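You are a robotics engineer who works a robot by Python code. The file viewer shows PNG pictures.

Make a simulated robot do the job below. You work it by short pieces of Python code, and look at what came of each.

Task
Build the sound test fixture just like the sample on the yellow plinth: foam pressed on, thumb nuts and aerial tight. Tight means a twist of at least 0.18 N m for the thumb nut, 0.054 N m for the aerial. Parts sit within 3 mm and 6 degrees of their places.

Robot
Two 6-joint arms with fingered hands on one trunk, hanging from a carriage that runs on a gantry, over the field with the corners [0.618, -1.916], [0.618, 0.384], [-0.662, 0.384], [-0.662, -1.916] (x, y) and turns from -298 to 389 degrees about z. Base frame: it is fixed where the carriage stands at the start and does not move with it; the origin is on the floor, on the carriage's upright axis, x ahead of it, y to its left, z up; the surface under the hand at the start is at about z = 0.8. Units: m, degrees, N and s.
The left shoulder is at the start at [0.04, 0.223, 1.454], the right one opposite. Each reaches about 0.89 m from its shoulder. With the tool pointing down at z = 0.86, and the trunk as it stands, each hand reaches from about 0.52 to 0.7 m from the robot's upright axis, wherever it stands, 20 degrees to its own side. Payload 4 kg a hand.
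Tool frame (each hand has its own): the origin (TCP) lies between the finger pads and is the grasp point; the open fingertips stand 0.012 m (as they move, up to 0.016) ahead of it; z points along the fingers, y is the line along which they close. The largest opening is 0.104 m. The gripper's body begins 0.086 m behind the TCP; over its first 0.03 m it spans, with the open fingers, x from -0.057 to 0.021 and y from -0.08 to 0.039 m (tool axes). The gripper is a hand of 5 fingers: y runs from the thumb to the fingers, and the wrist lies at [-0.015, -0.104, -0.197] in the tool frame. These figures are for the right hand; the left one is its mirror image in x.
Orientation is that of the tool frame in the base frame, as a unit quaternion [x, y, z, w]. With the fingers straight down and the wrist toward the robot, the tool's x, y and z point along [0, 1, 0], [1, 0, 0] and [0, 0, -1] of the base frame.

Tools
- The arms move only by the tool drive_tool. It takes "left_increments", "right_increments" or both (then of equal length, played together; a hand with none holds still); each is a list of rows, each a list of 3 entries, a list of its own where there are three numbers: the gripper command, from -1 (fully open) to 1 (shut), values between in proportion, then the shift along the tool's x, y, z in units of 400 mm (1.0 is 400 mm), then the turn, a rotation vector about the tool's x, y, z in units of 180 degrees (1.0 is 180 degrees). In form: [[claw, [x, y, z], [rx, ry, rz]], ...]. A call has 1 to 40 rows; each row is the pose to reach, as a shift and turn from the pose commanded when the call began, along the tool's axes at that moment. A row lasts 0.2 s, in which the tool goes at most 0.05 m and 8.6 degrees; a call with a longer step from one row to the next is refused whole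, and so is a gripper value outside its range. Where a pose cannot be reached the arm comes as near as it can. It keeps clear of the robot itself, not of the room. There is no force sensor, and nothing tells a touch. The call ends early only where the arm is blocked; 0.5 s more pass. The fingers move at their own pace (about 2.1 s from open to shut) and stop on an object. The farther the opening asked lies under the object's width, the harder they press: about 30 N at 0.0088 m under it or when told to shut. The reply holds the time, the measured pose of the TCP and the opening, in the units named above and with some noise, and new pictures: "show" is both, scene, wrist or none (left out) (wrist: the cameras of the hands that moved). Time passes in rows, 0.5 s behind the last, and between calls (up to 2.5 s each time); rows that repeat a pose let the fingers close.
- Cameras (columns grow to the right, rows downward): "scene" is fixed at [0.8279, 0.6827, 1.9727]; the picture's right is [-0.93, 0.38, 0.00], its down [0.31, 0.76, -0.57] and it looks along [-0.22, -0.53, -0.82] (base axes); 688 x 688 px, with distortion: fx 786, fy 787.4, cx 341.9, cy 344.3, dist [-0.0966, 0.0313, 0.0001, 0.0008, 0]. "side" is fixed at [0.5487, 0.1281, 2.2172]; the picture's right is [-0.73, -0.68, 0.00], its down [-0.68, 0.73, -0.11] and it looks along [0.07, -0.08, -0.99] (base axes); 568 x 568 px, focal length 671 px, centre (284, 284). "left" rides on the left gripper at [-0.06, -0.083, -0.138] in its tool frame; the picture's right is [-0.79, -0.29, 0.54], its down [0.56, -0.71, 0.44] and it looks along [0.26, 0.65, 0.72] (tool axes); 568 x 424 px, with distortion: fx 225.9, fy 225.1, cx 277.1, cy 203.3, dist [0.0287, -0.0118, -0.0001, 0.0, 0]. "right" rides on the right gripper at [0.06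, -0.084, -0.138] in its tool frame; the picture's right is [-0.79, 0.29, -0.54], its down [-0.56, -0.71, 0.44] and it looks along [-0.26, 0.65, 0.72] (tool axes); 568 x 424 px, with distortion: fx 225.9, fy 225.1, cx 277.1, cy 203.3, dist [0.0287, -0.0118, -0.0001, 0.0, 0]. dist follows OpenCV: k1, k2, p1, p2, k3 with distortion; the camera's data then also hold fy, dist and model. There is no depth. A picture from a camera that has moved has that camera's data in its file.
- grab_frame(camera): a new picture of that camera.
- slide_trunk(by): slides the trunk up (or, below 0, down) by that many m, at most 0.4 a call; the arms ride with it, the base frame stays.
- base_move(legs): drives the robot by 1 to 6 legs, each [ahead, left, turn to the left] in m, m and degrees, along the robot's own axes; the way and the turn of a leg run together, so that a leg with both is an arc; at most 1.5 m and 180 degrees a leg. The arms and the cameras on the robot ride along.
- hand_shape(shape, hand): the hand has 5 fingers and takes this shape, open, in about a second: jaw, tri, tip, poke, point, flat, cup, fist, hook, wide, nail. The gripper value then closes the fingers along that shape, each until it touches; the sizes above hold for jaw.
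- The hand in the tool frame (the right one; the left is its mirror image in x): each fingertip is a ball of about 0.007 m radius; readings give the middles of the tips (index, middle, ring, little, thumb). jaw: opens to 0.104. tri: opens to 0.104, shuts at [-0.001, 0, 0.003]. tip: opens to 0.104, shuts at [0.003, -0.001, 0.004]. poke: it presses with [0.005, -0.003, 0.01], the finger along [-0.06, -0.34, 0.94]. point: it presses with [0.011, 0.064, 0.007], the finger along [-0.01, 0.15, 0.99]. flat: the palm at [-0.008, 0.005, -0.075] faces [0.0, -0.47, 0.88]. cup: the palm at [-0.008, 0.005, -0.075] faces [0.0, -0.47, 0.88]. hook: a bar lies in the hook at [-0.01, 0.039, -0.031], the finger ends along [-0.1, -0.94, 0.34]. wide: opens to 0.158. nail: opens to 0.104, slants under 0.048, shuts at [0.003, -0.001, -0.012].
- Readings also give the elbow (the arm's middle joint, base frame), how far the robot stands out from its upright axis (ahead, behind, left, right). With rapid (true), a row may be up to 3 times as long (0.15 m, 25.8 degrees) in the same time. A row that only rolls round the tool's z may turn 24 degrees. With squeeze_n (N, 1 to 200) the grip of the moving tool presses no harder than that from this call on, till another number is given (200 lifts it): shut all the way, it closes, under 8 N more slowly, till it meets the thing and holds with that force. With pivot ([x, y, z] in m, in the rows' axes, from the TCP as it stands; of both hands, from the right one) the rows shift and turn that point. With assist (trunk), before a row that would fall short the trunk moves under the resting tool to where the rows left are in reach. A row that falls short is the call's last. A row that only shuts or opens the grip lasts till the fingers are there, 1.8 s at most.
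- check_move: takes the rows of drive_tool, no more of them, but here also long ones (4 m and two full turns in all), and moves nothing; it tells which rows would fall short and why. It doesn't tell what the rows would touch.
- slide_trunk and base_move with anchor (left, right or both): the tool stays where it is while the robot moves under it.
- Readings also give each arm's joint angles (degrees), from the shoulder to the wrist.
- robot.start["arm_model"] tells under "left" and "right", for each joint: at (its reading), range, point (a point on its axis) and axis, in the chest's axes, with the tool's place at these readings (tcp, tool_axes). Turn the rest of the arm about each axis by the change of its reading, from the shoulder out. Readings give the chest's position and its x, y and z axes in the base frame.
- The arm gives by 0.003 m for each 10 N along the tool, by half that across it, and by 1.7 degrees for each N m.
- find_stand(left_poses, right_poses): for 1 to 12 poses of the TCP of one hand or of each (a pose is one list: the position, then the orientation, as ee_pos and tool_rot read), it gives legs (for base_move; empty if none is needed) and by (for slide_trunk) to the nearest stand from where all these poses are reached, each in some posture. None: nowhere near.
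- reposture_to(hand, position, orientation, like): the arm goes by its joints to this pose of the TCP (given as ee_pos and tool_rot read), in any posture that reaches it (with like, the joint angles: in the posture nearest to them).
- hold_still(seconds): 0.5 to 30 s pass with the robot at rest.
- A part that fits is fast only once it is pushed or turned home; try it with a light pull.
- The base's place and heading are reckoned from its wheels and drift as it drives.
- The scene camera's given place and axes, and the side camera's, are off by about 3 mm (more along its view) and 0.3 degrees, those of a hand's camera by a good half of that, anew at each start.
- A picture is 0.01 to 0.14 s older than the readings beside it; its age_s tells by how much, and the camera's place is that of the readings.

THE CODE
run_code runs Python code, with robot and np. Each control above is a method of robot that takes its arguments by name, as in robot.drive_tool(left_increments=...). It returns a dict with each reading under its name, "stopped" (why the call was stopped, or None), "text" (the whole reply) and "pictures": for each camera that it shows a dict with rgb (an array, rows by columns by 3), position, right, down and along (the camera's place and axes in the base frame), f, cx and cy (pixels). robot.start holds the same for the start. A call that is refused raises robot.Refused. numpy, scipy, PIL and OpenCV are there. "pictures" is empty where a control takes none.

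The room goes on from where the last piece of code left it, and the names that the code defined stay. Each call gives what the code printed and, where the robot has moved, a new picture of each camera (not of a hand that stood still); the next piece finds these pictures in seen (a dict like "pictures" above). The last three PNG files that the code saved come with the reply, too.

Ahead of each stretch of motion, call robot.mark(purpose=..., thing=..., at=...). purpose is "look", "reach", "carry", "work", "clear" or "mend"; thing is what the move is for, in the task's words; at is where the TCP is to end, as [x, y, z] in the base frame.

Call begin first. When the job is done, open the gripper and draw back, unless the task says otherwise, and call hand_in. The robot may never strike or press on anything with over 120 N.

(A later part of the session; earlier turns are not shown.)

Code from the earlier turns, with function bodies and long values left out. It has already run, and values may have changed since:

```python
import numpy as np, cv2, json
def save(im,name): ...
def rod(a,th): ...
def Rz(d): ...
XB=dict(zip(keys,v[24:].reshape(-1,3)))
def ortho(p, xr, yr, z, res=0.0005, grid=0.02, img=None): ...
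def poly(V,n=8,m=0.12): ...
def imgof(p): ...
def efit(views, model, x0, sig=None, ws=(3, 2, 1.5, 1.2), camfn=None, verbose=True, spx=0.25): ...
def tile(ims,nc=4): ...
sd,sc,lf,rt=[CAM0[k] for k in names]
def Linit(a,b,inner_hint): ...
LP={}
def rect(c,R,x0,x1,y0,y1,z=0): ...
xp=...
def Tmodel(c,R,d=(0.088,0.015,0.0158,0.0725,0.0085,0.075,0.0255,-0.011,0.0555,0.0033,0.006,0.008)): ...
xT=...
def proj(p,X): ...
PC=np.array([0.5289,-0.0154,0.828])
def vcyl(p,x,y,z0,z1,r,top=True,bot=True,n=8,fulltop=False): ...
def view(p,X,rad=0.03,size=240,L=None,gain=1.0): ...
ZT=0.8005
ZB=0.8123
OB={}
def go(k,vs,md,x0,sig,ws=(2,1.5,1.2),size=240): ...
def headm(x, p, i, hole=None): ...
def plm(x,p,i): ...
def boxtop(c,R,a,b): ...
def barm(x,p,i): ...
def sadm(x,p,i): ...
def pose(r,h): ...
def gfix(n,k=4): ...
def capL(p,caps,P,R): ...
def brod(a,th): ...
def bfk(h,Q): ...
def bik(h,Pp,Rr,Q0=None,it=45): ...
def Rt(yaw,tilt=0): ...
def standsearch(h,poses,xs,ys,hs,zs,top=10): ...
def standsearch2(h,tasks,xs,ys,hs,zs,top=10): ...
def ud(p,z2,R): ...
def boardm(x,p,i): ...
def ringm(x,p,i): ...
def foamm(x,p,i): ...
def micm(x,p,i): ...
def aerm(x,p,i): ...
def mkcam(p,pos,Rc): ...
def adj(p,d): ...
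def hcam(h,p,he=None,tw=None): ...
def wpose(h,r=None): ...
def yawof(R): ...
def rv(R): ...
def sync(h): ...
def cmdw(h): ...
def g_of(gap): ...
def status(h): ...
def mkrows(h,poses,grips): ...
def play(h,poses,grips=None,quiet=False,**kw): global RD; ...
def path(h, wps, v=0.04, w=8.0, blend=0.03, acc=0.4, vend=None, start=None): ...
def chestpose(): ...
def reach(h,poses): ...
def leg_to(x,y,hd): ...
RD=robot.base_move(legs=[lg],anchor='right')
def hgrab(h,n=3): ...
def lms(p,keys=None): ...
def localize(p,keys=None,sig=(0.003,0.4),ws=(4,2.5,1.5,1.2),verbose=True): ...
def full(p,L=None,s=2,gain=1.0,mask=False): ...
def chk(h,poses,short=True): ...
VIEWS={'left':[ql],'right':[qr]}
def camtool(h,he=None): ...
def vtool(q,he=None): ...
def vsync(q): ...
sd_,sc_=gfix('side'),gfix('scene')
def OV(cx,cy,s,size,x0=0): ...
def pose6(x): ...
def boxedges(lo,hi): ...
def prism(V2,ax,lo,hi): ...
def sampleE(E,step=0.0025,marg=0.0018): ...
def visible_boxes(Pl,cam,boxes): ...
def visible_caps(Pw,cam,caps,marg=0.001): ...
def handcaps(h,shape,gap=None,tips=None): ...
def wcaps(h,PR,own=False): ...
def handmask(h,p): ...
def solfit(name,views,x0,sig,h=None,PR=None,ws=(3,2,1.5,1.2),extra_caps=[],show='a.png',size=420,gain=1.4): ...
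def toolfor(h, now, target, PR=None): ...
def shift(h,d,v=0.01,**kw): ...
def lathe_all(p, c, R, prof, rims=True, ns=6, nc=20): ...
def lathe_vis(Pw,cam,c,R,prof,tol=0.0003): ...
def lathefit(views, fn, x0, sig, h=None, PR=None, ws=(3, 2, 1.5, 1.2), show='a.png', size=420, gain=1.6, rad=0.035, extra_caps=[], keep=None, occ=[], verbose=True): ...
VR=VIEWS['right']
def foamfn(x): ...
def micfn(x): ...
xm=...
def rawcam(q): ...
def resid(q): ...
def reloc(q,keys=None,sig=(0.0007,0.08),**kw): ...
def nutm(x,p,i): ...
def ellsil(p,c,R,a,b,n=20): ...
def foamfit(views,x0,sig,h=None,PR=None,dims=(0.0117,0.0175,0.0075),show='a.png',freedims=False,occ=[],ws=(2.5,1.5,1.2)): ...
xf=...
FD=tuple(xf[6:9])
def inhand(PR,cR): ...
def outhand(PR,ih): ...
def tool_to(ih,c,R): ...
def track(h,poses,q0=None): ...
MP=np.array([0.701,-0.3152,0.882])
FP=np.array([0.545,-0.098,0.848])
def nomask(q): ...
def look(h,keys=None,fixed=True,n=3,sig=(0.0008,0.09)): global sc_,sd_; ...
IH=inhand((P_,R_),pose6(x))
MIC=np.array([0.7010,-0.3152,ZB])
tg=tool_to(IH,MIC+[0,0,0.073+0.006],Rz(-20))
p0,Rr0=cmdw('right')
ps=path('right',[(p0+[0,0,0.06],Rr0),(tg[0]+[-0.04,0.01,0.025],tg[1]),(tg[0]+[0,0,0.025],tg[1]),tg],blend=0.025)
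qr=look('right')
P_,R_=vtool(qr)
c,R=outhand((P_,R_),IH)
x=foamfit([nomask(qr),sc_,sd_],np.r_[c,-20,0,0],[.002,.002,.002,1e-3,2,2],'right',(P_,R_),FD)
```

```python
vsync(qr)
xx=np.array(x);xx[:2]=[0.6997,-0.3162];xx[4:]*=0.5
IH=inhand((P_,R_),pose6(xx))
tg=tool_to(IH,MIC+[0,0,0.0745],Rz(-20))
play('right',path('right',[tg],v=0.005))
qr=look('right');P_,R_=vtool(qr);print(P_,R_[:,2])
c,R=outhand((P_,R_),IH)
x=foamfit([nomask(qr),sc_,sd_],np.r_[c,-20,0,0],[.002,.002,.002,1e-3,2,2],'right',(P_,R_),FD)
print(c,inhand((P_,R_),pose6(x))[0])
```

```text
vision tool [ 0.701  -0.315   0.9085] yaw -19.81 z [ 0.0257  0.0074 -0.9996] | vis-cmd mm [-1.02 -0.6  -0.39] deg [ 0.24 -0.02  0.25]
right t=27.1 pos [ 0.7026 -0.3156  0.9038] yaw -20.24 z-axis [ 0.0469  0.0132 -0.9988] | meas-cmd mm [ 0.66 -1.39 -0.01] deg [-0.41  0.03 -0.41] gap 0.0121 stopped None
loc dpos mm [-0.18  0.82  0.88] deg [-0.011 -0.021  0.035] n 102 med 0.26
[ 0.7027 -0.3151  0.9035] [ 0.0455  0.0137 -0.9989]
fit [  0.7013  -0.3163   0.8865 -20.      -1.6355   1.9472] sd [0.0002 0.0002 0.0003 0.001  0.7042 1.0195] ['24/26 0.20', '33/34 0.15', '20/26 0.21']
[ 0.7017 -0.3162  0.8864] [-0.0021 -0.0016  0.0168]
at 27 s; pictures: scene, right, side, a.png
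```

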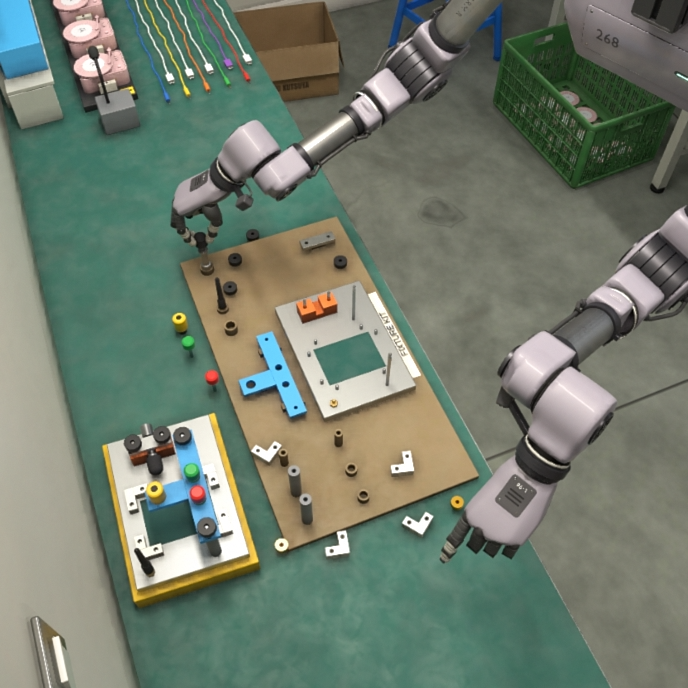

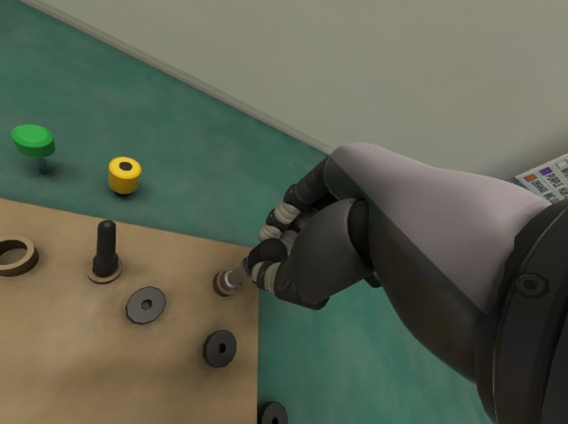

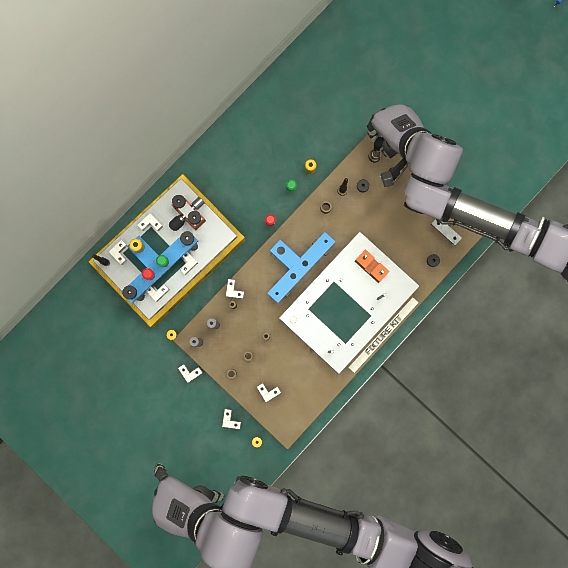

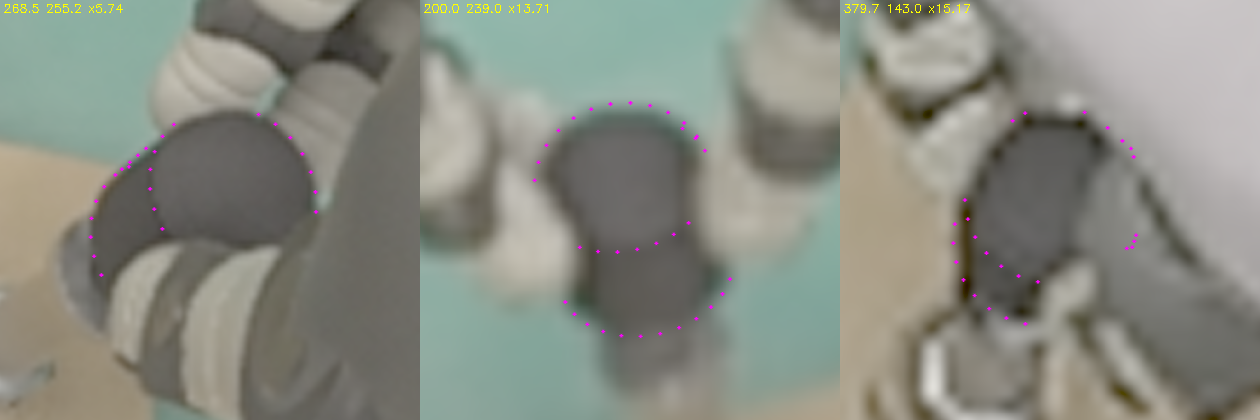

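```python
robot.mark(purpose='work',thing='foam',at=[0.7023,-0.314,0.8875])
Pprev=P_.copy();p0,Rr0=cmdw('right')
d=np.array([-0.0003,0.0011,0])
play('right',[(p0+d,Rr0),(p0+d+[0,0,-0.002],Rr0),(p0+d+[0,0,-0.0045],Rr0),(p0+d+[0,0,-0.007],Rr0)])
qr=look('right');P_,R_=vtool(qr);print((P_-Pprev)*1000,R_[:,2])
c,R=outhand((P_,R_),IH)
x=foamfit([nomask(qr),sc_,sd_],np.r_[c,-20,0,0],[.002,.002,.002,1e-3,2,2],'right',(P_,R_),FD)
print(c,inhand((P_,R_),pose6(x))[0])
```

```text
right t=28.4 pos [ 0.7024 -0.314   0.8967] yaw -20.24 z-axis [ 0.0469  0.0132 -0.9988] | meas-cmd mm [ 0.76 -0.89 -0.11] deg [-0.41  0.03 -0.41] gap 0.0119 stopped None
loc dpos mm [-0.86  0.42 -0.72] deg [-0.003  0.034  0.053] n 102 med 0.19
[-0.5875  2.2382 -7.3846] [ 0.0471  0.0134 -0.9988]
fit [  0.7009  -0.3143   0.8786 -20.      -0.6853   2.2412] sd [0.0002 0.0002 0.0003 0.001  0.7314 1.0726] ['23/26 0.15', '30/35 0.16', '17/21 0.16']
[ 0.7012 -0.3139  0.879 ] [-0.0023 -0.0014  0.0174]
at 28 s; pictures: scene, right, side, a.png
```

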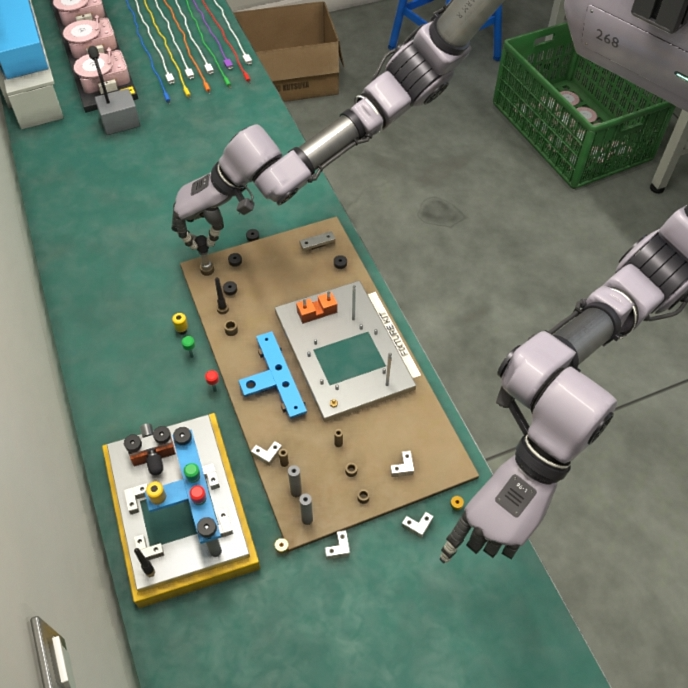

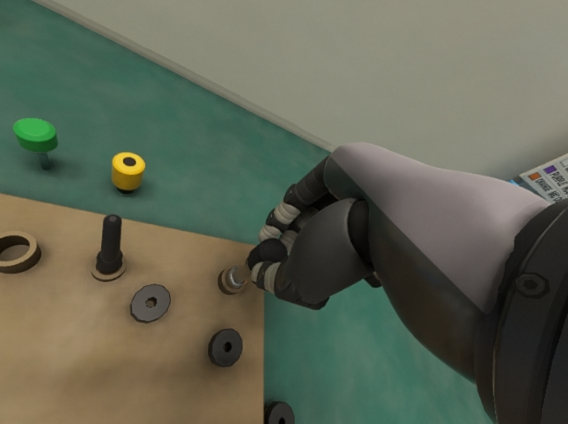

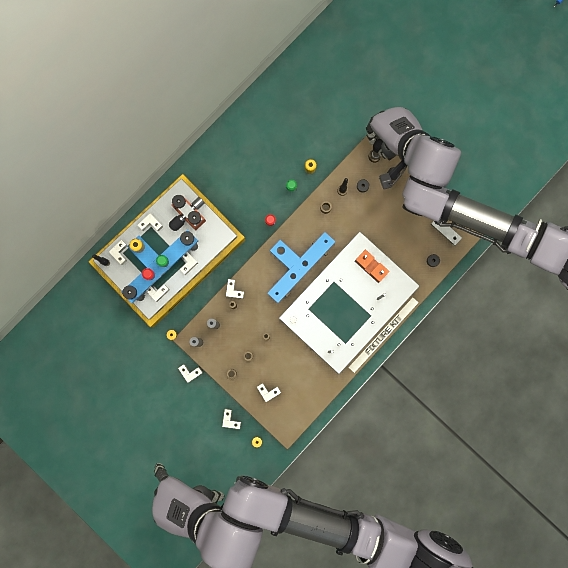

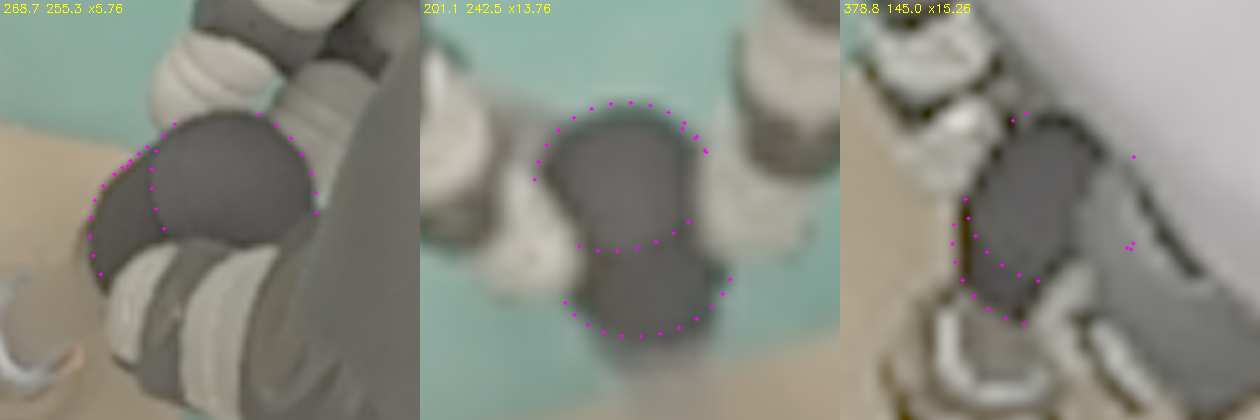

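```python
Pprev=P_.copy()
shift('right',[0,-0.0003,-0.0125],v=0.003)
qr=look('right');P_,R_=vtool(qr);print((P_-Pprev)*1000,R_[:,2],RD['right_fingertips'])
c,R=outhand((P_,R_),IH)
x=foamfit([nomask(qr),sc_,sd_],np.r_[c,-20,0,0],[.002,.002,.002,1e-3,2,2],'right',(P_,R_),FD)
print(c,inhand((P_,R_),pose6(x))[0])
# the sample's microphone, for comparison
SP=np.array([XB[k] for k in['S_plate_nr','S_plate_fr','S_plate_fl','S_plate_nl']])
md=lambda x,p,i:poly(rect(x[:3],Rz(x[3]),*xp[4:8]),24,0.04)
syaw=np.degrees(np.arctan2(SP[1,1]-SP[0,1],SP[1,0]-SP[0,0]))
xs_=efit([sd_,sc_],md,np.r_[SP.mean(0)+Rz(syaw)@[0,0.03,0],syaw],[.003]*3+[2],ws=(2,1.5,1.2))
SR=Rz(xs_[3]);SO=xs_[:3]
save(ortho(sd_,(0.85,0.94),(-0.005,0.11),SO[2]+0.0205,0.0001,0.01),'b.png')
print(SO,xs_[3],SO+SR@[0.016,-0.1143,0])
```

```text
right t=29.8 pos [ 0.7044 -0.3144  0.8904] yaw -20.08 z-axis [ 0.0524  0.0123 -0.9985] | meas-cmd mm [ 2.76 -0.99  6.09] deg [-0.47 -0.3  -0.25] gap 0.0121 stopped None
loc dpos mm [-1.03  0.49  0.37] deg [-0.009  0.004  0.015] n 101 med 0.21
[ 1.4603 -0.6721 -7.334 ] [ 0.0511  0.0122 -0.9986] [[0.0058, 0.0113, 0.0039], [-0.01, 0.0131, 0.0027], [-0.0275, -0.0052, -0.0655], [-0.0432, -0.0081, -0.0702], [0.0011, -0.0169, 0.0029]]
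fit [  0.7022  -0.3152   0.8717 -20.      -1.1569   1.547 ] sd [0.0002 0.0002 0.0003 0.001  0.704  0.9852] ['24/26 0.10', '32/34 0.17', '17/21 0.26']
[ 0.7027 -0.3146  0.8717] [-0.0025 -0.0015  0.0169]
fit [ 0.8832  0.1644  0.851  -2.8195] sd [0.0001 0.0001 0.0002 0.0468] ['91/96 0.18', '88/96 0.18']
[0.8832 0.1644 0.851 ] -2.8194506055973156 [0.8936 0.0495 0.851 ]
at 30 s; pictures: scene, right, side, a.png, b.png
```

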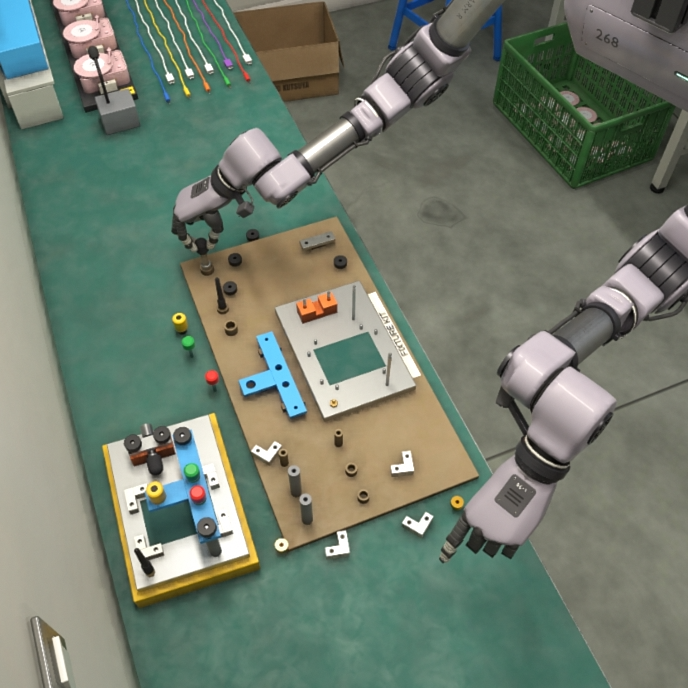

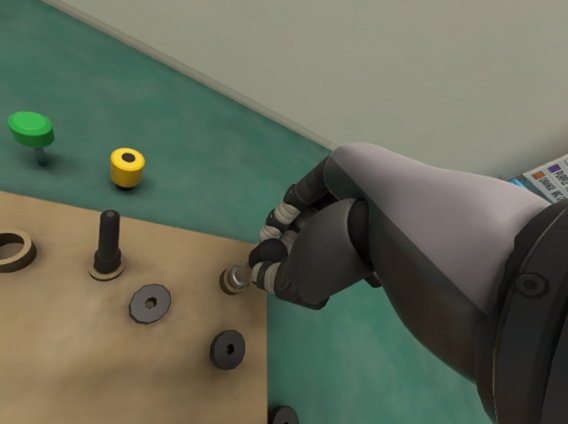

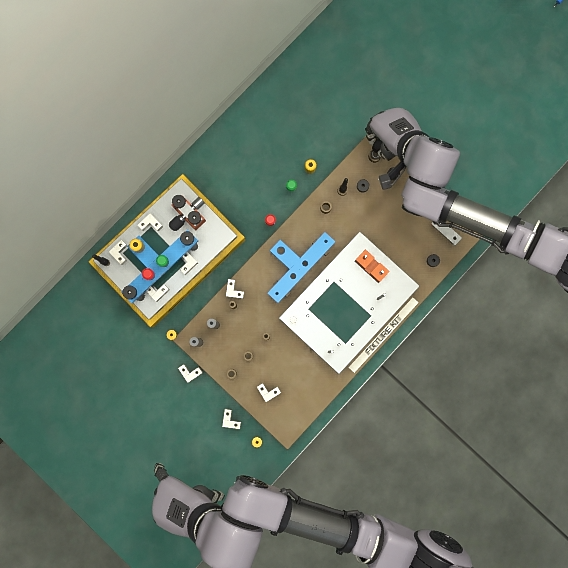

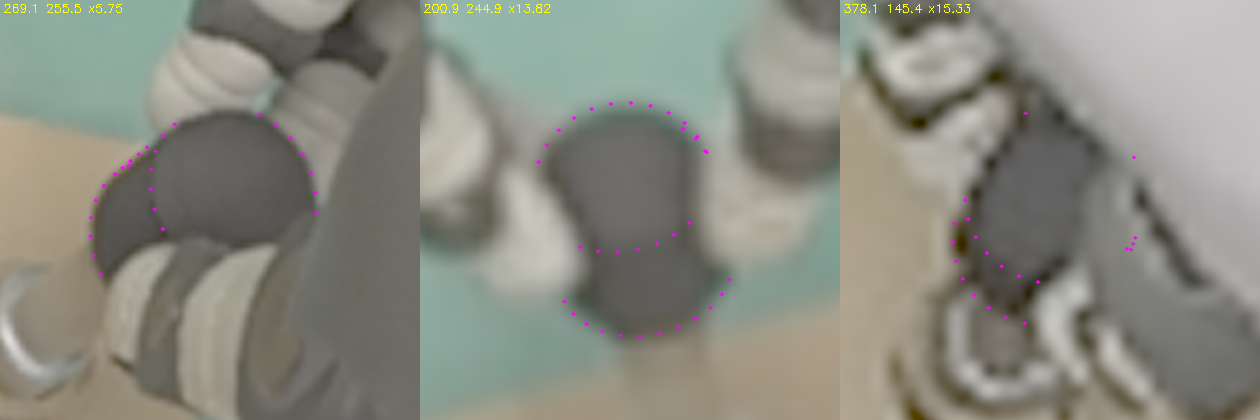

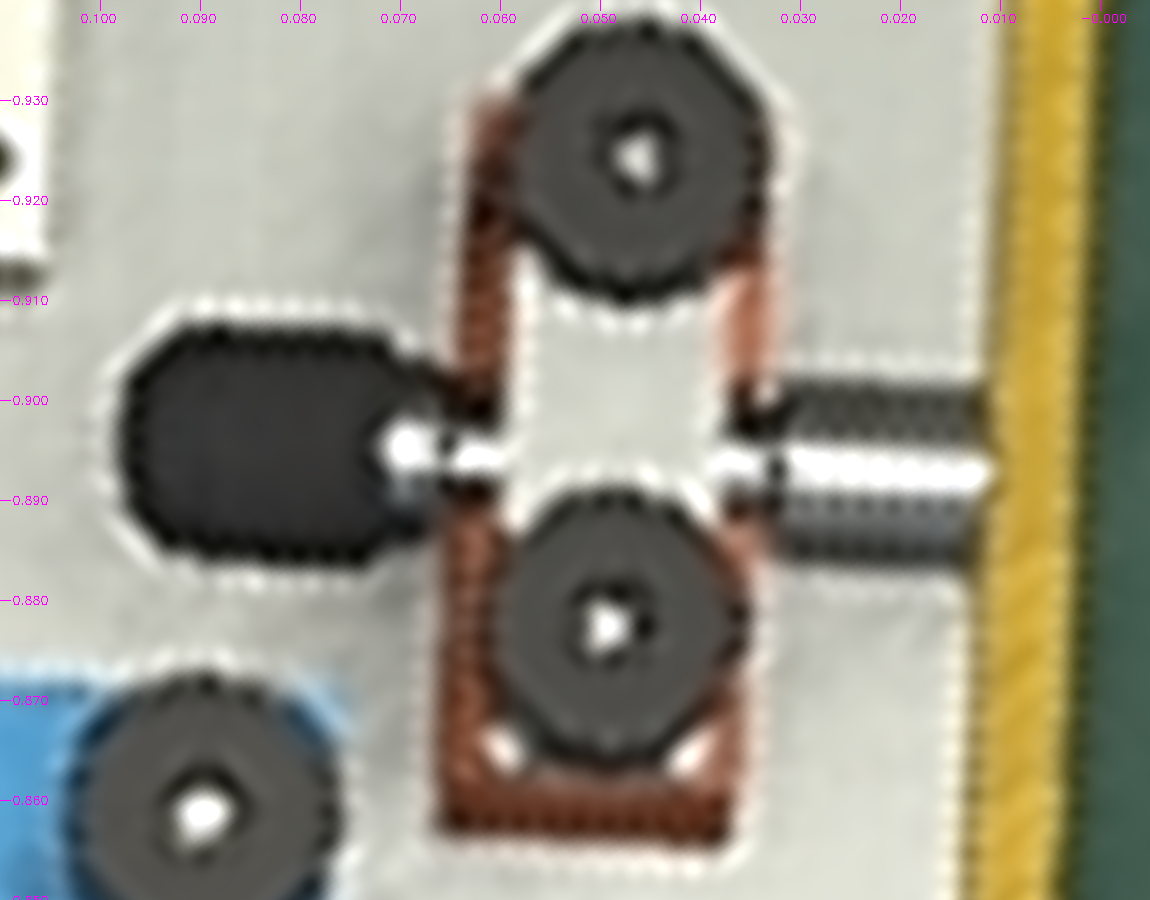

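```python
Pprev=P_.copy()
shift('right',[-0.001,0,-0.0025],v=0.003)
qr=look('right');P_,R_=vtool(qr);print((P_-Pprev)*1000,R_[:,2],RD['right_fingertips'])
c,R=outhand((P_,R_),IH)
x=foamfit([nomask(qr),sc_,sd_],np.r_[c,-20,0,0],[.002,.002,.002,1e-3,2,2],'right',(P_,R_),FD)
print(c,inhand((P_,R_),pose6(x))[0])
```

```text
right t=30.7 pos [ 0.7047 -0.3147  0.89  ] yaw -20.08 z-axis [ 0.0524  0.0123 -0.9985] | meas-cmd mm [ 4.06 -1.29  8.19] deg [-0.47 -0.3  -0.25] gap 0.0122 stopped None
loc dpos mm [-0.95  0.51  0.06] deg [-0.022  0.047  0.002] n 101 med 0.18
[ 0.1371 -0.282  -0.7384] [ 0.0519  0.012  -0.9986] [[0.0058, 0.0113, 0.0039], [-0.01, 0.0131, 0.0027], [-0.0275, -0.0052, -0.0655], [-0.0432, -0.0081, -0.0702], [0.0011, -0.0169, 0.0029]]
fit [  0.7024  -0.3153   0.8715 -20.      -1.076    1.0199] sd [0.0002 0.0002 0.0003 0.001  0.7249 0.9787] ['23/26 0.12', '33/34 0.19', '18/21 0.23']
[ 0.7029 -0.3149  0.871 ] [-0.0024 -0.0015  0.0164]
at 31 s; pictures: scene, side, a.png
```

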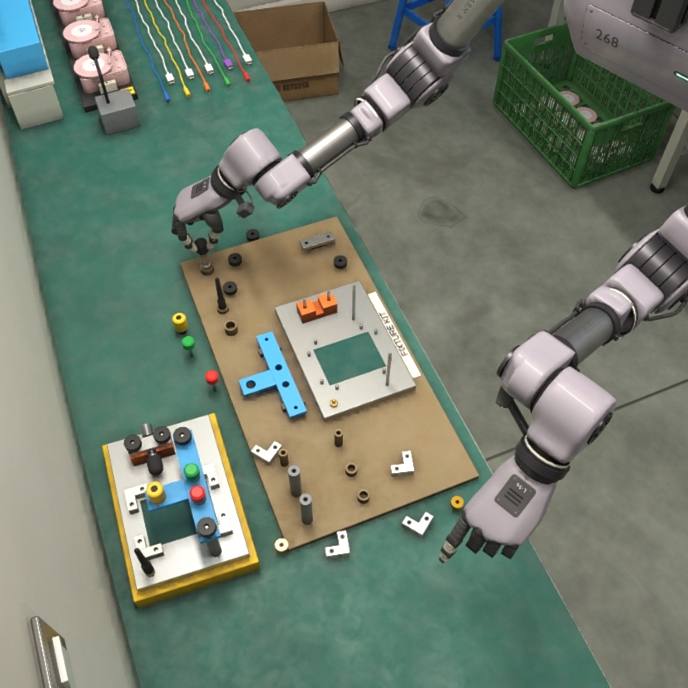

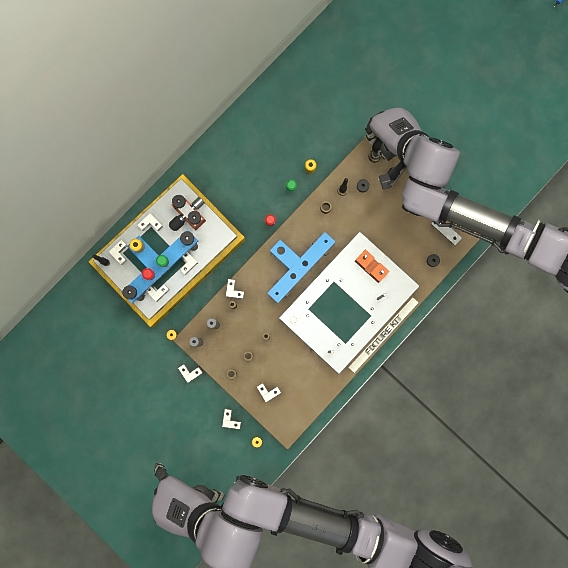

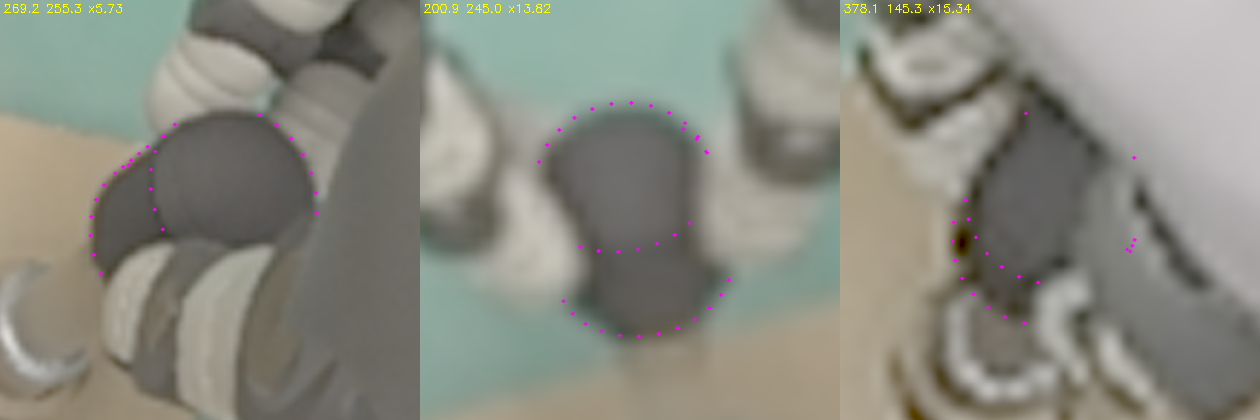

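```python
def segdist(a,b,c,d,n=12):
    s=np.linspace(0,1,n)[:,None];X=a+s*(b-a);v=d-c;t=np.clip((X-c)@v/(v@v+1e-12),0,1)[:,None]
    return np.linalg.norm(X-(c+t*v),axis=1).min()
OBS={}
def ocyl(x,y,z0,z1,r): return ('c',np.array([x,y]),z0,z1,r)
def obox(c,yaw,lo,hi): return ('b',np.array(c,float),Rz(yaw),np.array(lo,float),np.array(hi,float))
def odist(o,X):
    if o[0]=='c':
        dr=np.linalg.norm(X[:,:2]-o[1],axis=1)-o[4];dz=np.maximum(o[2]-X[:,2],X[:,2]-o[3])
        return np.hypot(np.maximum(dr,0),np.maximum(dz,0))+np.minimum(np.maximum(dr,dz),0)
    Y=(X-o[1])@o[2];d=np.maximum(o[3]-Y,Y-o[4]);return np.linalg.norm(np.maximum(d,0),axis=1)+np.minimum(d.max(1),0)
OBS['table']=obox([0.7,0,ZT],0,[-.31,-1,-.1],[.33,1,0]);OBS['board']=obox([0,0,ZB],0,[.4167,-.354,-.02],[.745,.264,0])
OBS['plate']=obox(PC+[0,0,.0004],0,[-.084,-.154,-.02],[.084,.094,0])
OBS['studLR']=ocyl(PC[0]-.039,PC[1]-.0752,.82,.9255,.003);OBS['studLL']=ocyl(PC[0]-.039,PC[1]+.0748,.82,.9255,.003)
OBS['stud1']=ocyl(.5682,-.1298,.82,.8745,.003);OBS['stud2']=ocyl(.5221,-.1298,.82,.8745,.003)
OBS['sad']=obox([.5452,-.1299,.8543],0,[-.034,-.015,-.026],[.034,.015,0])
for sx_ in(1,-1):
    for sy_ in(1,-1):
        for a,b in((.064,.0304),(.044,.0504)): OBS['pin%d%d%d'%(sx_,sy_,a*1000)]=ocyl(PC[0]+sx_*a,PC[1]+sy_*b,.82,.840,.003)
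OBS['aer']=ocyl(.701,-.2131,ZB,.903,.005);OBS['aerb']=ocyl(.701,-.2131,ZB,.842,.008)
OBS['mic']=ocyl(.701,-.315,ZB,.8715,.009)
for k,r_ in[('nutA',.0137),('nutB',.0137),('nutC',.0137),('nutD',.0137),('post1',.009),('post2',.009),('red',.011),('green',.011),('yel',.012),('bush1',.0107),('bush2',.0107),('h_yel',.0125),('h_p1',.007),('h_p2',.007),('h_b1',.01),('h_b2',.01)]:
    OBS[k]=ocyl(OB[k][0],OB[k][1],ZT,OB[k][2],r_)
OBS['bar']=obox(OB['bar'][:3],0,[-.034,-.011,-.016],[.034,.011,0])
OBS['T1']=obox(xT[:3],0,[-.015,-.088,-.02],[.015,.088,0]);OBS['T2']=obox(xT[:3],0,[0,-.0123,-.02],[.0725,.0197,0])
def setL(k,c,yaw): OBS[k+'a']=obox(c,yaw,[0,0,-.016],[.036,.014,0]);OBS[k+'b']=obox(c,yaw,[0,0,-.016],[.014,.036,0])
for k in LP: setL(k,LP[k][:3],LP[k][3])
OBS['sample']=obox(SO,xs_[3],[-.092,-.162,-.05],[.092,.102,0.02]);OBS['sample2']=obox(SO,xs_[3],[-.056,-.09,-.05],[.07,.09,0.115]);OBS['sample3']=obox(SO,xs_[3],[-.022,-.154,-.05],[.054,-.06,0.052])
OBS['jack']=ocyl(PC[0]+.059,PC[1]+.077,.82,.84,.008)
CN=['idx0','idx1','idx2','mid0','mid1','mid2','ring0','ring1','ring2','lit0','lit1','lit2','th0','th1','th2','palm0','palm1','palm2','wrist','cam']
def clear(h,shape,gap,poses,skip=(),top=3,tips=None):
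    caps=handcaps(h,shape,gap,tips);s=np.linspace(0,1,9)[:,None]
    X=np.vstack([a+s*(b-a) for a,b,r in caps]);rr=np.repeat([r for a,b,r in caps],9);best={}
    for p,R in poses:
        W=X@R.T+p
        for k,o in OBS.items():
            if any(k.startswith(z) for z in skip): continue
            d=odist(o,W)-rr;i=d.argmin()
            if d[i]<best.get(k,(9,))[0]: best[k]=(d[i],CN[i//9])
    return [(k,round(v[0]*1000,1).item(),v[1]) for k,v in sorted(best.items(),key=lambda kv:kv[1][0])[:top]]
def micgrip(al,s=0.0737):
    # microphone frame (origin at the tail end, z along it) in the tool frame
    Rm=Rt(0,al).T;u=Rm[:,2];w=np.array([np.cos(np.radians(al)),0,np.sin(np.radians(al))])
    w0=np.mean([w@[0.006,0,0.004],w@[-0.010,0,0.003]]);s0=np.mean([u@[0.006,0,0.004],u@[-0.010,0,0.003]])
    return w*w0+u*(s0-0.0702)+[0,-0.002,0],Rm
ZM=0.8543-0.012+0.0065
for al in(50,55,60,65):
    ih=micgrip(al)
    for ga in(0,10,15,20):
        Rm=rod([0,1,0],np.radians(ga))@rod([1,0,0],np.radians(-90))
        p,R=tool_to(ih,[.5452,-.1299-.0375,ZM],Rm)
        print(al,ga,clear('right','tri',0.017,[(p,R)]),clear('right','tri',0.03,[(p,R)],top=2),chk('right',[(p+[0,0,.04],R),(p,R)]).split('\n')[0][:135].replace('right hand would fall short','').replace('the arm would meet the ',''))
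```

```text
50 0 [('sad', 4.3, 'mid0'), ('plate', 8.0, 'idx0'), ('pin1-144', 11.1, 'idx1')] [('sad', 4.3, 'mid0'), ('plate', 7.5, 'idx0')] : row 1, 2 (row 1: robot's body; short by 0.028 m and 5.0 degrees; another posture of
50 10 [('sad', 4.3, 'mid0'), ('plate', 5.4, 'idx0'), ('studLL', 5.9, 'cam')] [('plate', 3.8, 'idx0'), ('sad', 4.3, 'mid0')] : row 1, 2 (row 1: robot's body; short by 0.024 m and 4.0 degrees; another posture of
50 15 [('plate', 4.2, 'idx0'), ('sad', 4.3, 'mid0'), ('studLL', 5.2, 'cam')] [('plate', 2.0, 'idx0'), ('sad', 4.3, 'mid0')] : row 1, 2 (row 1: robot's body; short by 0.019 m and 4.0 degrees; another posture of
50 20 [('plate', 3.0, 'idx0'), ('pin1-144', 3.8, 'idx1'), ('sad', 4.3, 'mid0')] [('plate', 0.4, 'idx0'), ('pin1-144', 3.7, 'idx1')] : row 1, 2 (row 1: robot's body; short by 0.016 m and 3.0 degrees; another posture of
55 0 [('sad', 3.9, 'mid0'), ('plate', 8.5, 'idx0'), ('pin1-144', 12.6, 'idx1')] [('sad', 3.9, 'mid0'), ('plate', 8.1, 'idx0')] : row 1, 2 (row 1: robot's body; short by 0.024 m and 4.0 degrees; another posture of
55 10 [('sad', 3.9, 'mid0'), ('plate', 5.9, 'idx0'), ('pin1-144', 9.0, 'idx1')] [('sad', 3.9, 'mid0'), ('plate', 4.4, 'idx0')] : row 1, 2 (row 1: robot's body; short by 0.018 m and 3.0 degrees; another posture of
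55 15 [('sad', 3.9, 'mid0'), ('plate', 4.7, 'idx0'), ('pin1-144', 7.3, 'idx1')] [('plate', 2.6, 'idx0'), ('sad', 3.9, 'mid0')] : row 1, 2 (row 1: robot's body; short by 0.012 m and 2.0 degrees; another posture of
55 20 [('plate', 3.5, 'idx0'), ('sad', 3.9, 'mid0'), ('pin1-144', 5.6, 'idx1')] [('plate', 0.9, 'idx0'), ('sad', 3.9, 'mid0')] : row 1 (row 1: robot's body; short by 0.008 m and 2.0 degrees; another posture of th
60 0 [('sad', 3.5, 'mid0'), ('plate', 9.1, 'idx0'), ('pin1-144', 14.1, 'idx1')] [('sad', 3.5, 'mid0'), ('plate', 8.7, 'idx0')] : row 1, 2 (row 1: robot's body; short by 0.018 m and 3.0 degrees; another posture of
60 10 [('sad', 3.5, 'mid0'), ('plate', 6.5, 'idx0'), ('pin1-144', 10.4, 'idx1')] [('sad', 3.5, 'mid0'), ('plate', 5.0, 'idx0')] : row 1, 2 (row 1: robot's body; short by 0.011 m and 2.0 degrees; another posture of
60 15 [('sad', 3.5, 'mid0'), ('plate', 5.2, 'idx0'), ('pin1-144', 8.8, 'idx1')] [('plate', 3.2, 'idx0'), ('sad', 3.5, 'mid0')] : row 1 (row 1: robot's body; short by 0.006 m and 1.0 degrees; another posture of th
60 20 [('sad', 3.5, 'mid0'), ('plate', 4.0, 'idx0'), ('pin1-144', 7.3, 'idx1')] [('plate', 1.5, 'idx0'), ('sad', 3.5, 'mid0')] every row is in reach
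65 0 [('sad', 3.2, 'mid0'), ('plate', 9.7, 'idx0'), ('studLR', 12.5, 'th2')] [('sad', 3.2, 'mid0'), ('plate', 9.3, 'idx0')] : row 1, 2 (row 1: robot's body; short by 0.011 m and 1.0 degrees; another posture of
65 10 [('sad', 3.2, 'mid0'), ('plate', 7.0, 'idx0'), ('pin1-144', 11.9, 'idx1')] [('sad', 3.2, 'mid0'), ('plate', 5.6, 'idx0')] every row is in reach
65 15 [('sad', 3.2, 'mid0'), ('plate', 5.8, 'idx0'), ('pin1-144', 10.2, 'idx1')] [('sad', 3.2, 'mid0'), ('plate', 3.8, 'idx0')] every row is in reach
65 20 [('sad', 3.2, 'mid0'), ('plate', 4.6, 'idx0'), ('pin1-144', 8.7, 'idx1')] [('plate', 2.1, 'idx0'), ('sad', 3.2, 'mid0')] every row is in reach
at 31 s; pictures: scene, side
```

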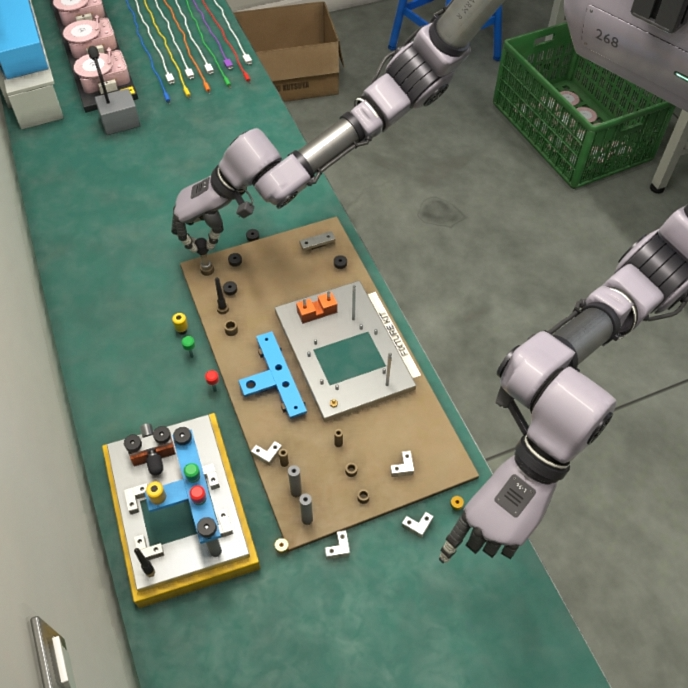

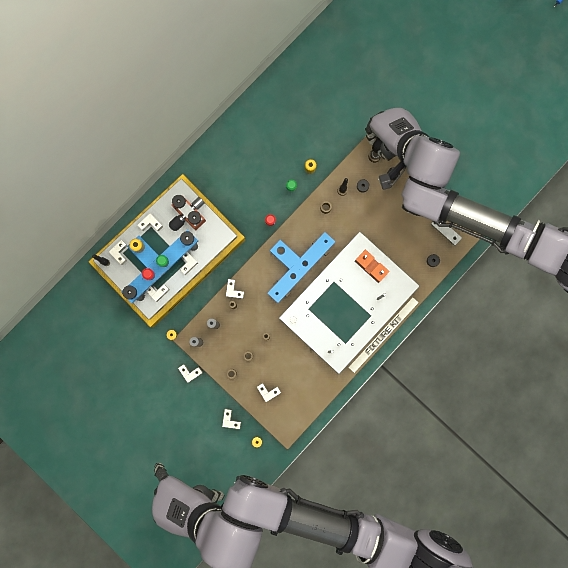

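```python
AL=65;ih=micgrip(AL);MICb=np.array([0.7015,-0.3152,ZB-0.0003])
p0,Rr0=cmdw('right');pu=P_.copy()
RmP=rod([0,1,0],np.radians(15))@rod([1,0,0],np.radians(-90))
pP,RP=tool_to(ih,[.5452,-.1299-.0375,ZM],RmP)
for psi in(-35,-30,-25,-20,-15):
    pg,Rg=tool_to(ih,MICb,Rz(psi))
    for vy in(-5,):
        ps=path('right',[(pg+[0,0,0.003],Rt(vy,35)),(pg,Rg)],blend=0.06,start=(pu,Rr0),w=6)
        Q,m=track('right',ps)
        ps2=path('right',[(pg+[0,0,0.022],Rg),(pg+[-0.06,0.0,0.07],Rt(5,35)),((pP+pg)/2+[-0.02,0,0.09],Rt(10,0)),(pP+[0,0,0.045],RP)],blend=0.03,start=(pg,Rg),w=6)
        Q2,m2=track('right',ps2,Q[-1])
        print(psi,vy,len(ps),m.min().round(1),np.abs(np.diff(Q,axis=0)).max().round(1),Q[-1].round(0),'|',len(ps2),m2.min().round(1),np.abs(np.diff(Q2,axis=0)).max().round(1),Q2[-1].round(0),clear('right','tri',0.042,ps,skip=('mic',),top=2))
```

```text
-35 -5 15 -6.8 17.1 [  0.  39.   0.  45. 164. -26. -53.] | 21 -11.2 22.1 [  3. -12.   0.  84. -41. -75.  19.] [('board', 46.4, 'lit1'), ('nutB', 50.2, 'lit1')]
-30 -5 14 7.3 18.0 [  4.  40.   0.  40. 157. -32. -48.] | 21 6.9 20.6 [  3. -12.   0.  84. -41. -75.  19.] [('board', 47.1, 'lit1'), ('nutB', 53.0, 'th0')]
-25 -5 14 2.4 17.6 [ 10.  40.   0.  30. 149. -42. -46.] | 20 8.5 21.2 [  3. -12.   0.  84. -41. -75.  19.] [('board', 47.8, 'lit1'), ('nutB', 53.0, 'th0')]
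-20 -5 14 -14.4 23.4 [ 13.  40.   0.  25. 144. -48. -45.] | 20 3.3 21.3 [  3. -12.   0.  84. -41. -75.  19.] [('board', 48.5, 'lit1'), ('nutB', 53.0, 'th0')]
-15 -5 13 -39.4 18.6 [ 17.  40.   0.  21. 139. -55. -44.] | 19 -11.1 21.0 [  3. -12.   0.  84. -41. -75.  19.] [('board', 49.1, 'lit1'), ('nutB', 53.0, 'th0')]
at 31 s; pictures: none, as the robot has not moved
```

```python
pg,Rg=tool_to(ih,MICb,Rz(-30))
ps=path('right',[(pg+[0,0,0.003],Rt(-5,35)),(pg,Rg)],blend=0.06,start=(pu,Rr0),w=6)
ps2=path('right',[(pg+[0,0,0.022],Rg),(pg+[-0.06,0.0,0.07],Rt(5,35)),((pP+pg)/2+[-0.02,0,0.09],Rt(10,0)),(pP+[0,0,0.045],RP)],blend=0.03,start=(pg,Rg),w=6)
tx=chk('right',ps+ps2);print(tx)
if tx.startswith('every'):
    robot.mark(purpose='clear',thing='foam',at=list(pu))
    play('right',[(p0+[0.0008,0,0.004],Rr0),(p0+[0.0008,0,0.0072],Rr0)],quiet=True)
    play('right',[cmdw('right')],g_of(0.044))
    robot.mark(purpose='reach',thing='microphone with its foam',at=list(pg))
    ps=path('right',[(pg+[0,0,0.003],Rt(-5,35)),(pg,Rg)],blend=0.06,w=6)
    play('right',ps)
    qr=look('right',sig=(0.002,0.15));P_,R_=vtool(qr);print(P_,pg,rv(R_@Rg.T),RD['right_joint angles'])
    x=foamfit([nomask(qr),sc_,sd_],np.r_[MICb+[0,0,0.0595],0,0,0],[.002,.002,.002,1e-3,2,2],'right',(P_,R_),FD)
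    save(full(qr,lms(qr),mask=True),'b.png')
```

```text
every row is in reach
right fingertips at the last pose, as now bent (base frame): [[0.559, -0.09, 0.887], [0.562, -0.104, 0.894], [0.563, -0.09, 0.966], [0.564, -0.103, 0.976], [0.532, -0.095, 0.897]]
right t=33.3 pos [ 0.7028 -0.314   0.8901] yaw -20.23 z-axis [ 0.0452  0.012  -0.9989] | meas-cmd mm [ 1.36 -0.59  1.09] deg [-0.47  0.12 -0.41] gap 0.0437 stopped None
right t=36.5 pos [ 0.7024 -0.3185  0.8872] yaw -30.32 z-axis [ 0.4591  0.7792 -0.4267] | meas-cmd mm [ 0.32 -0.31  1.73] deg [-0.42 -0.21 -0.32] gap 0.0438 stopped None
loc dpos mm [-0.59 -1.59 -2.21] deg [ 0.098 -0.058  0.166] n 157 med 0.13
[ 0.7028 -0.3186  0.8869] [ 0.7021 -0.3182  0.8855] [-0.3703 -0.0985 -0.2728] [3.0, 39.9, 0.0, 40.7, 157.3, -31.1, -47.9]
fit [ 0.7006 -0.315   0.8721  0.     -0.5572  0.4745] sd [0.0001 0.0001 0.0001 0.001  0.4223 0.5899] ['46/48 0.11', '51/62 0.30', '68/69 0.16']
at 37 s; pictures: scene, right, side, a.png, b.png
```

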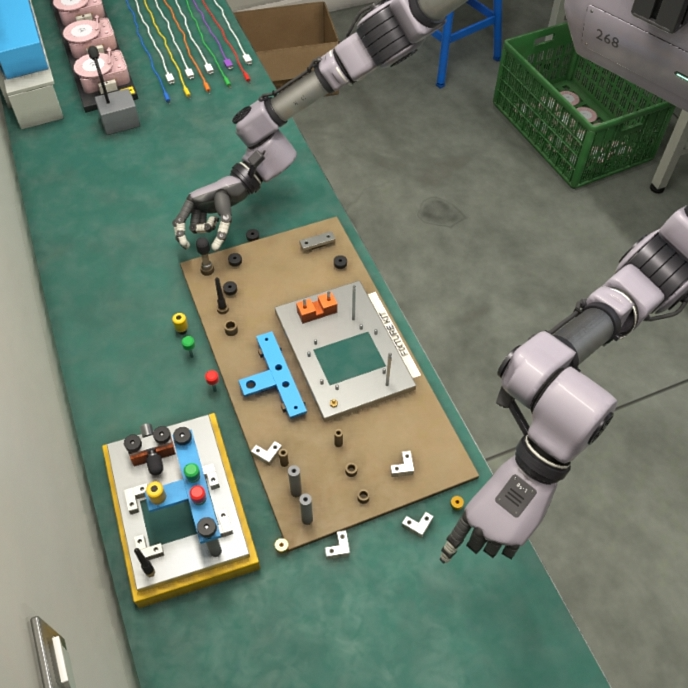

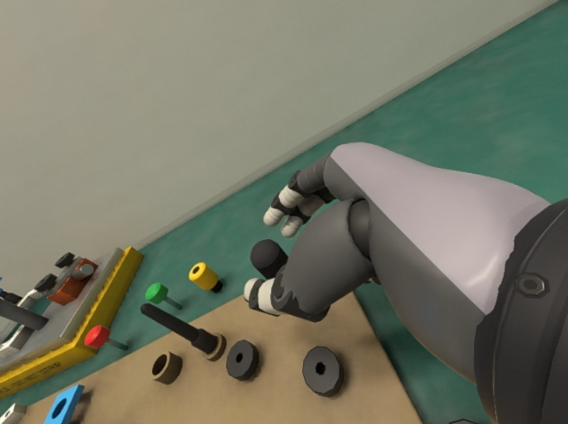

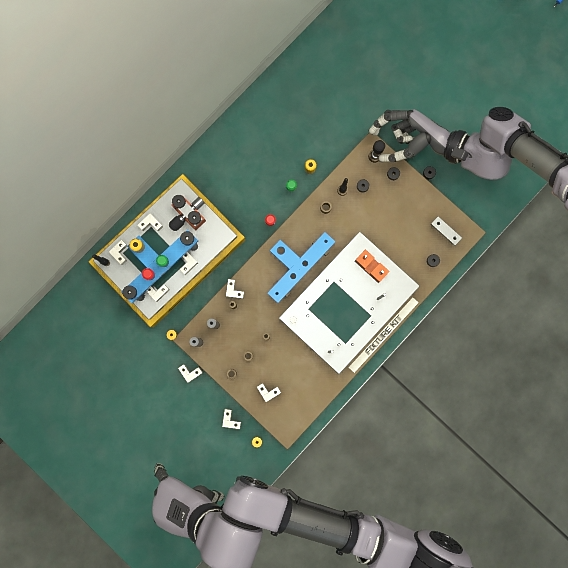

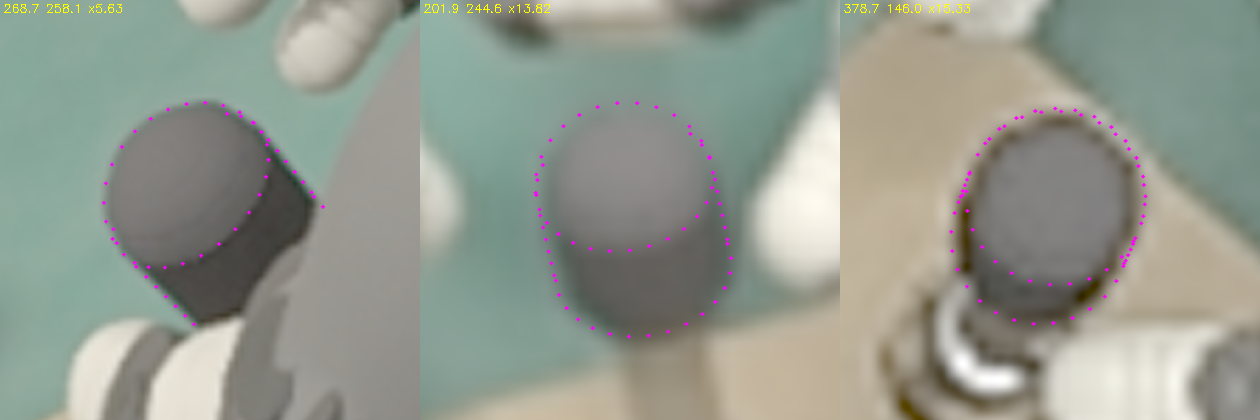

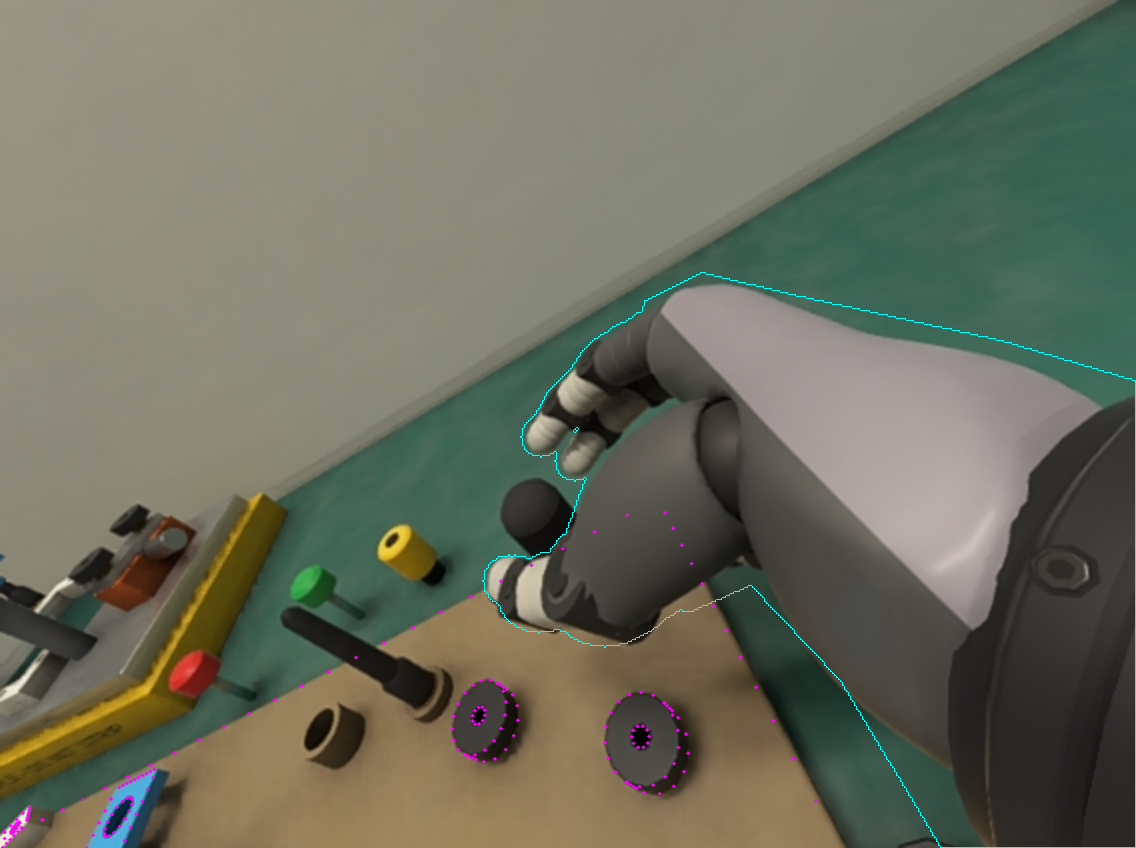

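```python
vsync(qr)
MICb=np.array([0.7007,-0.3150,0.8123])
pg,Rg=tool_to(ih,MICb,Rz(-30))
play('right',[(pg,Rg)],quiet=True)
play('right',[(pg,Rg)],1.0,squeeze_n=20)
print(RD['right_fingertips'])
robot.mark(purpose='carry',thing='microphone with its foam',at=list(pP))
play('right',path('right',[(pg+[0,0,0.018],Rg)],v=0.008))
print(RD['right_fingertips'])
qr=look('right',sig=(0.002,0.15));P_,R_=vtool(qr);print(P_,pg,rv(R_@Rg.T))
save(tile([view(p,MICb+[0,0,0.06],0.07,600,gain=1.6) for p in(sc_,sd_)],2),'a.png')
```

```text
vision tool [ 0.7028 -0.3186  0.8869] yaw -30.27 z [ 0.4576  0.78   -0.4269] | vis-cmd mm [ 0.78 -0.38  1.43] deg [-0.37 -0.1  -0.27]
right t=38.8 pos [ 0.7021 -0.3194  0.8854] yaw -30.26 z-axis [ 0.4573  0.7836 -0.4206] | meas-cmd mm [ 0.82 -1.41 -0.37] deg [ 0.1  -0.09 -0.26] gap 0.0156 stopped None
[[0.0071, 0.0122, 0.0035], [-0.0103, 0.0131, 0.0042], [-0.026, -0.0075, -0.055], [-0.0418, -0.0094, -0.062], [0.0001, -0.0205, 0.0029]]
right t=40.1 pos [ 0.7018 -0.318   0.9025] yaw -30.46 z-axis [ 0.4602  0.7831 -0.4183] | meas-cmd mm [ 0.52 -0.01 -1.27] deg [ 0.25 -0.11 -0.46] gap 0.0134 stopped None
[[0.0071, 0.0122, 0.0035], [-0.0101, 0.0116, 0.0036], [-0.0272, -0.0046, -0.0643], [-0.043, -0.0086, -0.07], [0.0003, -0.0192, 0.004]]
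loc dpos mm [-0.07 -1.64 -1.11] deg [ 0.026 -0.012  0.207] n 165 med 0.14
[ 0.7009 -0.3176  0.9032] [ 0.7013 -0.318   0.8858] [ 0.1856 -0.0786 -0.0849]
at 40 s; pictures: scene, right, side, a.png
```

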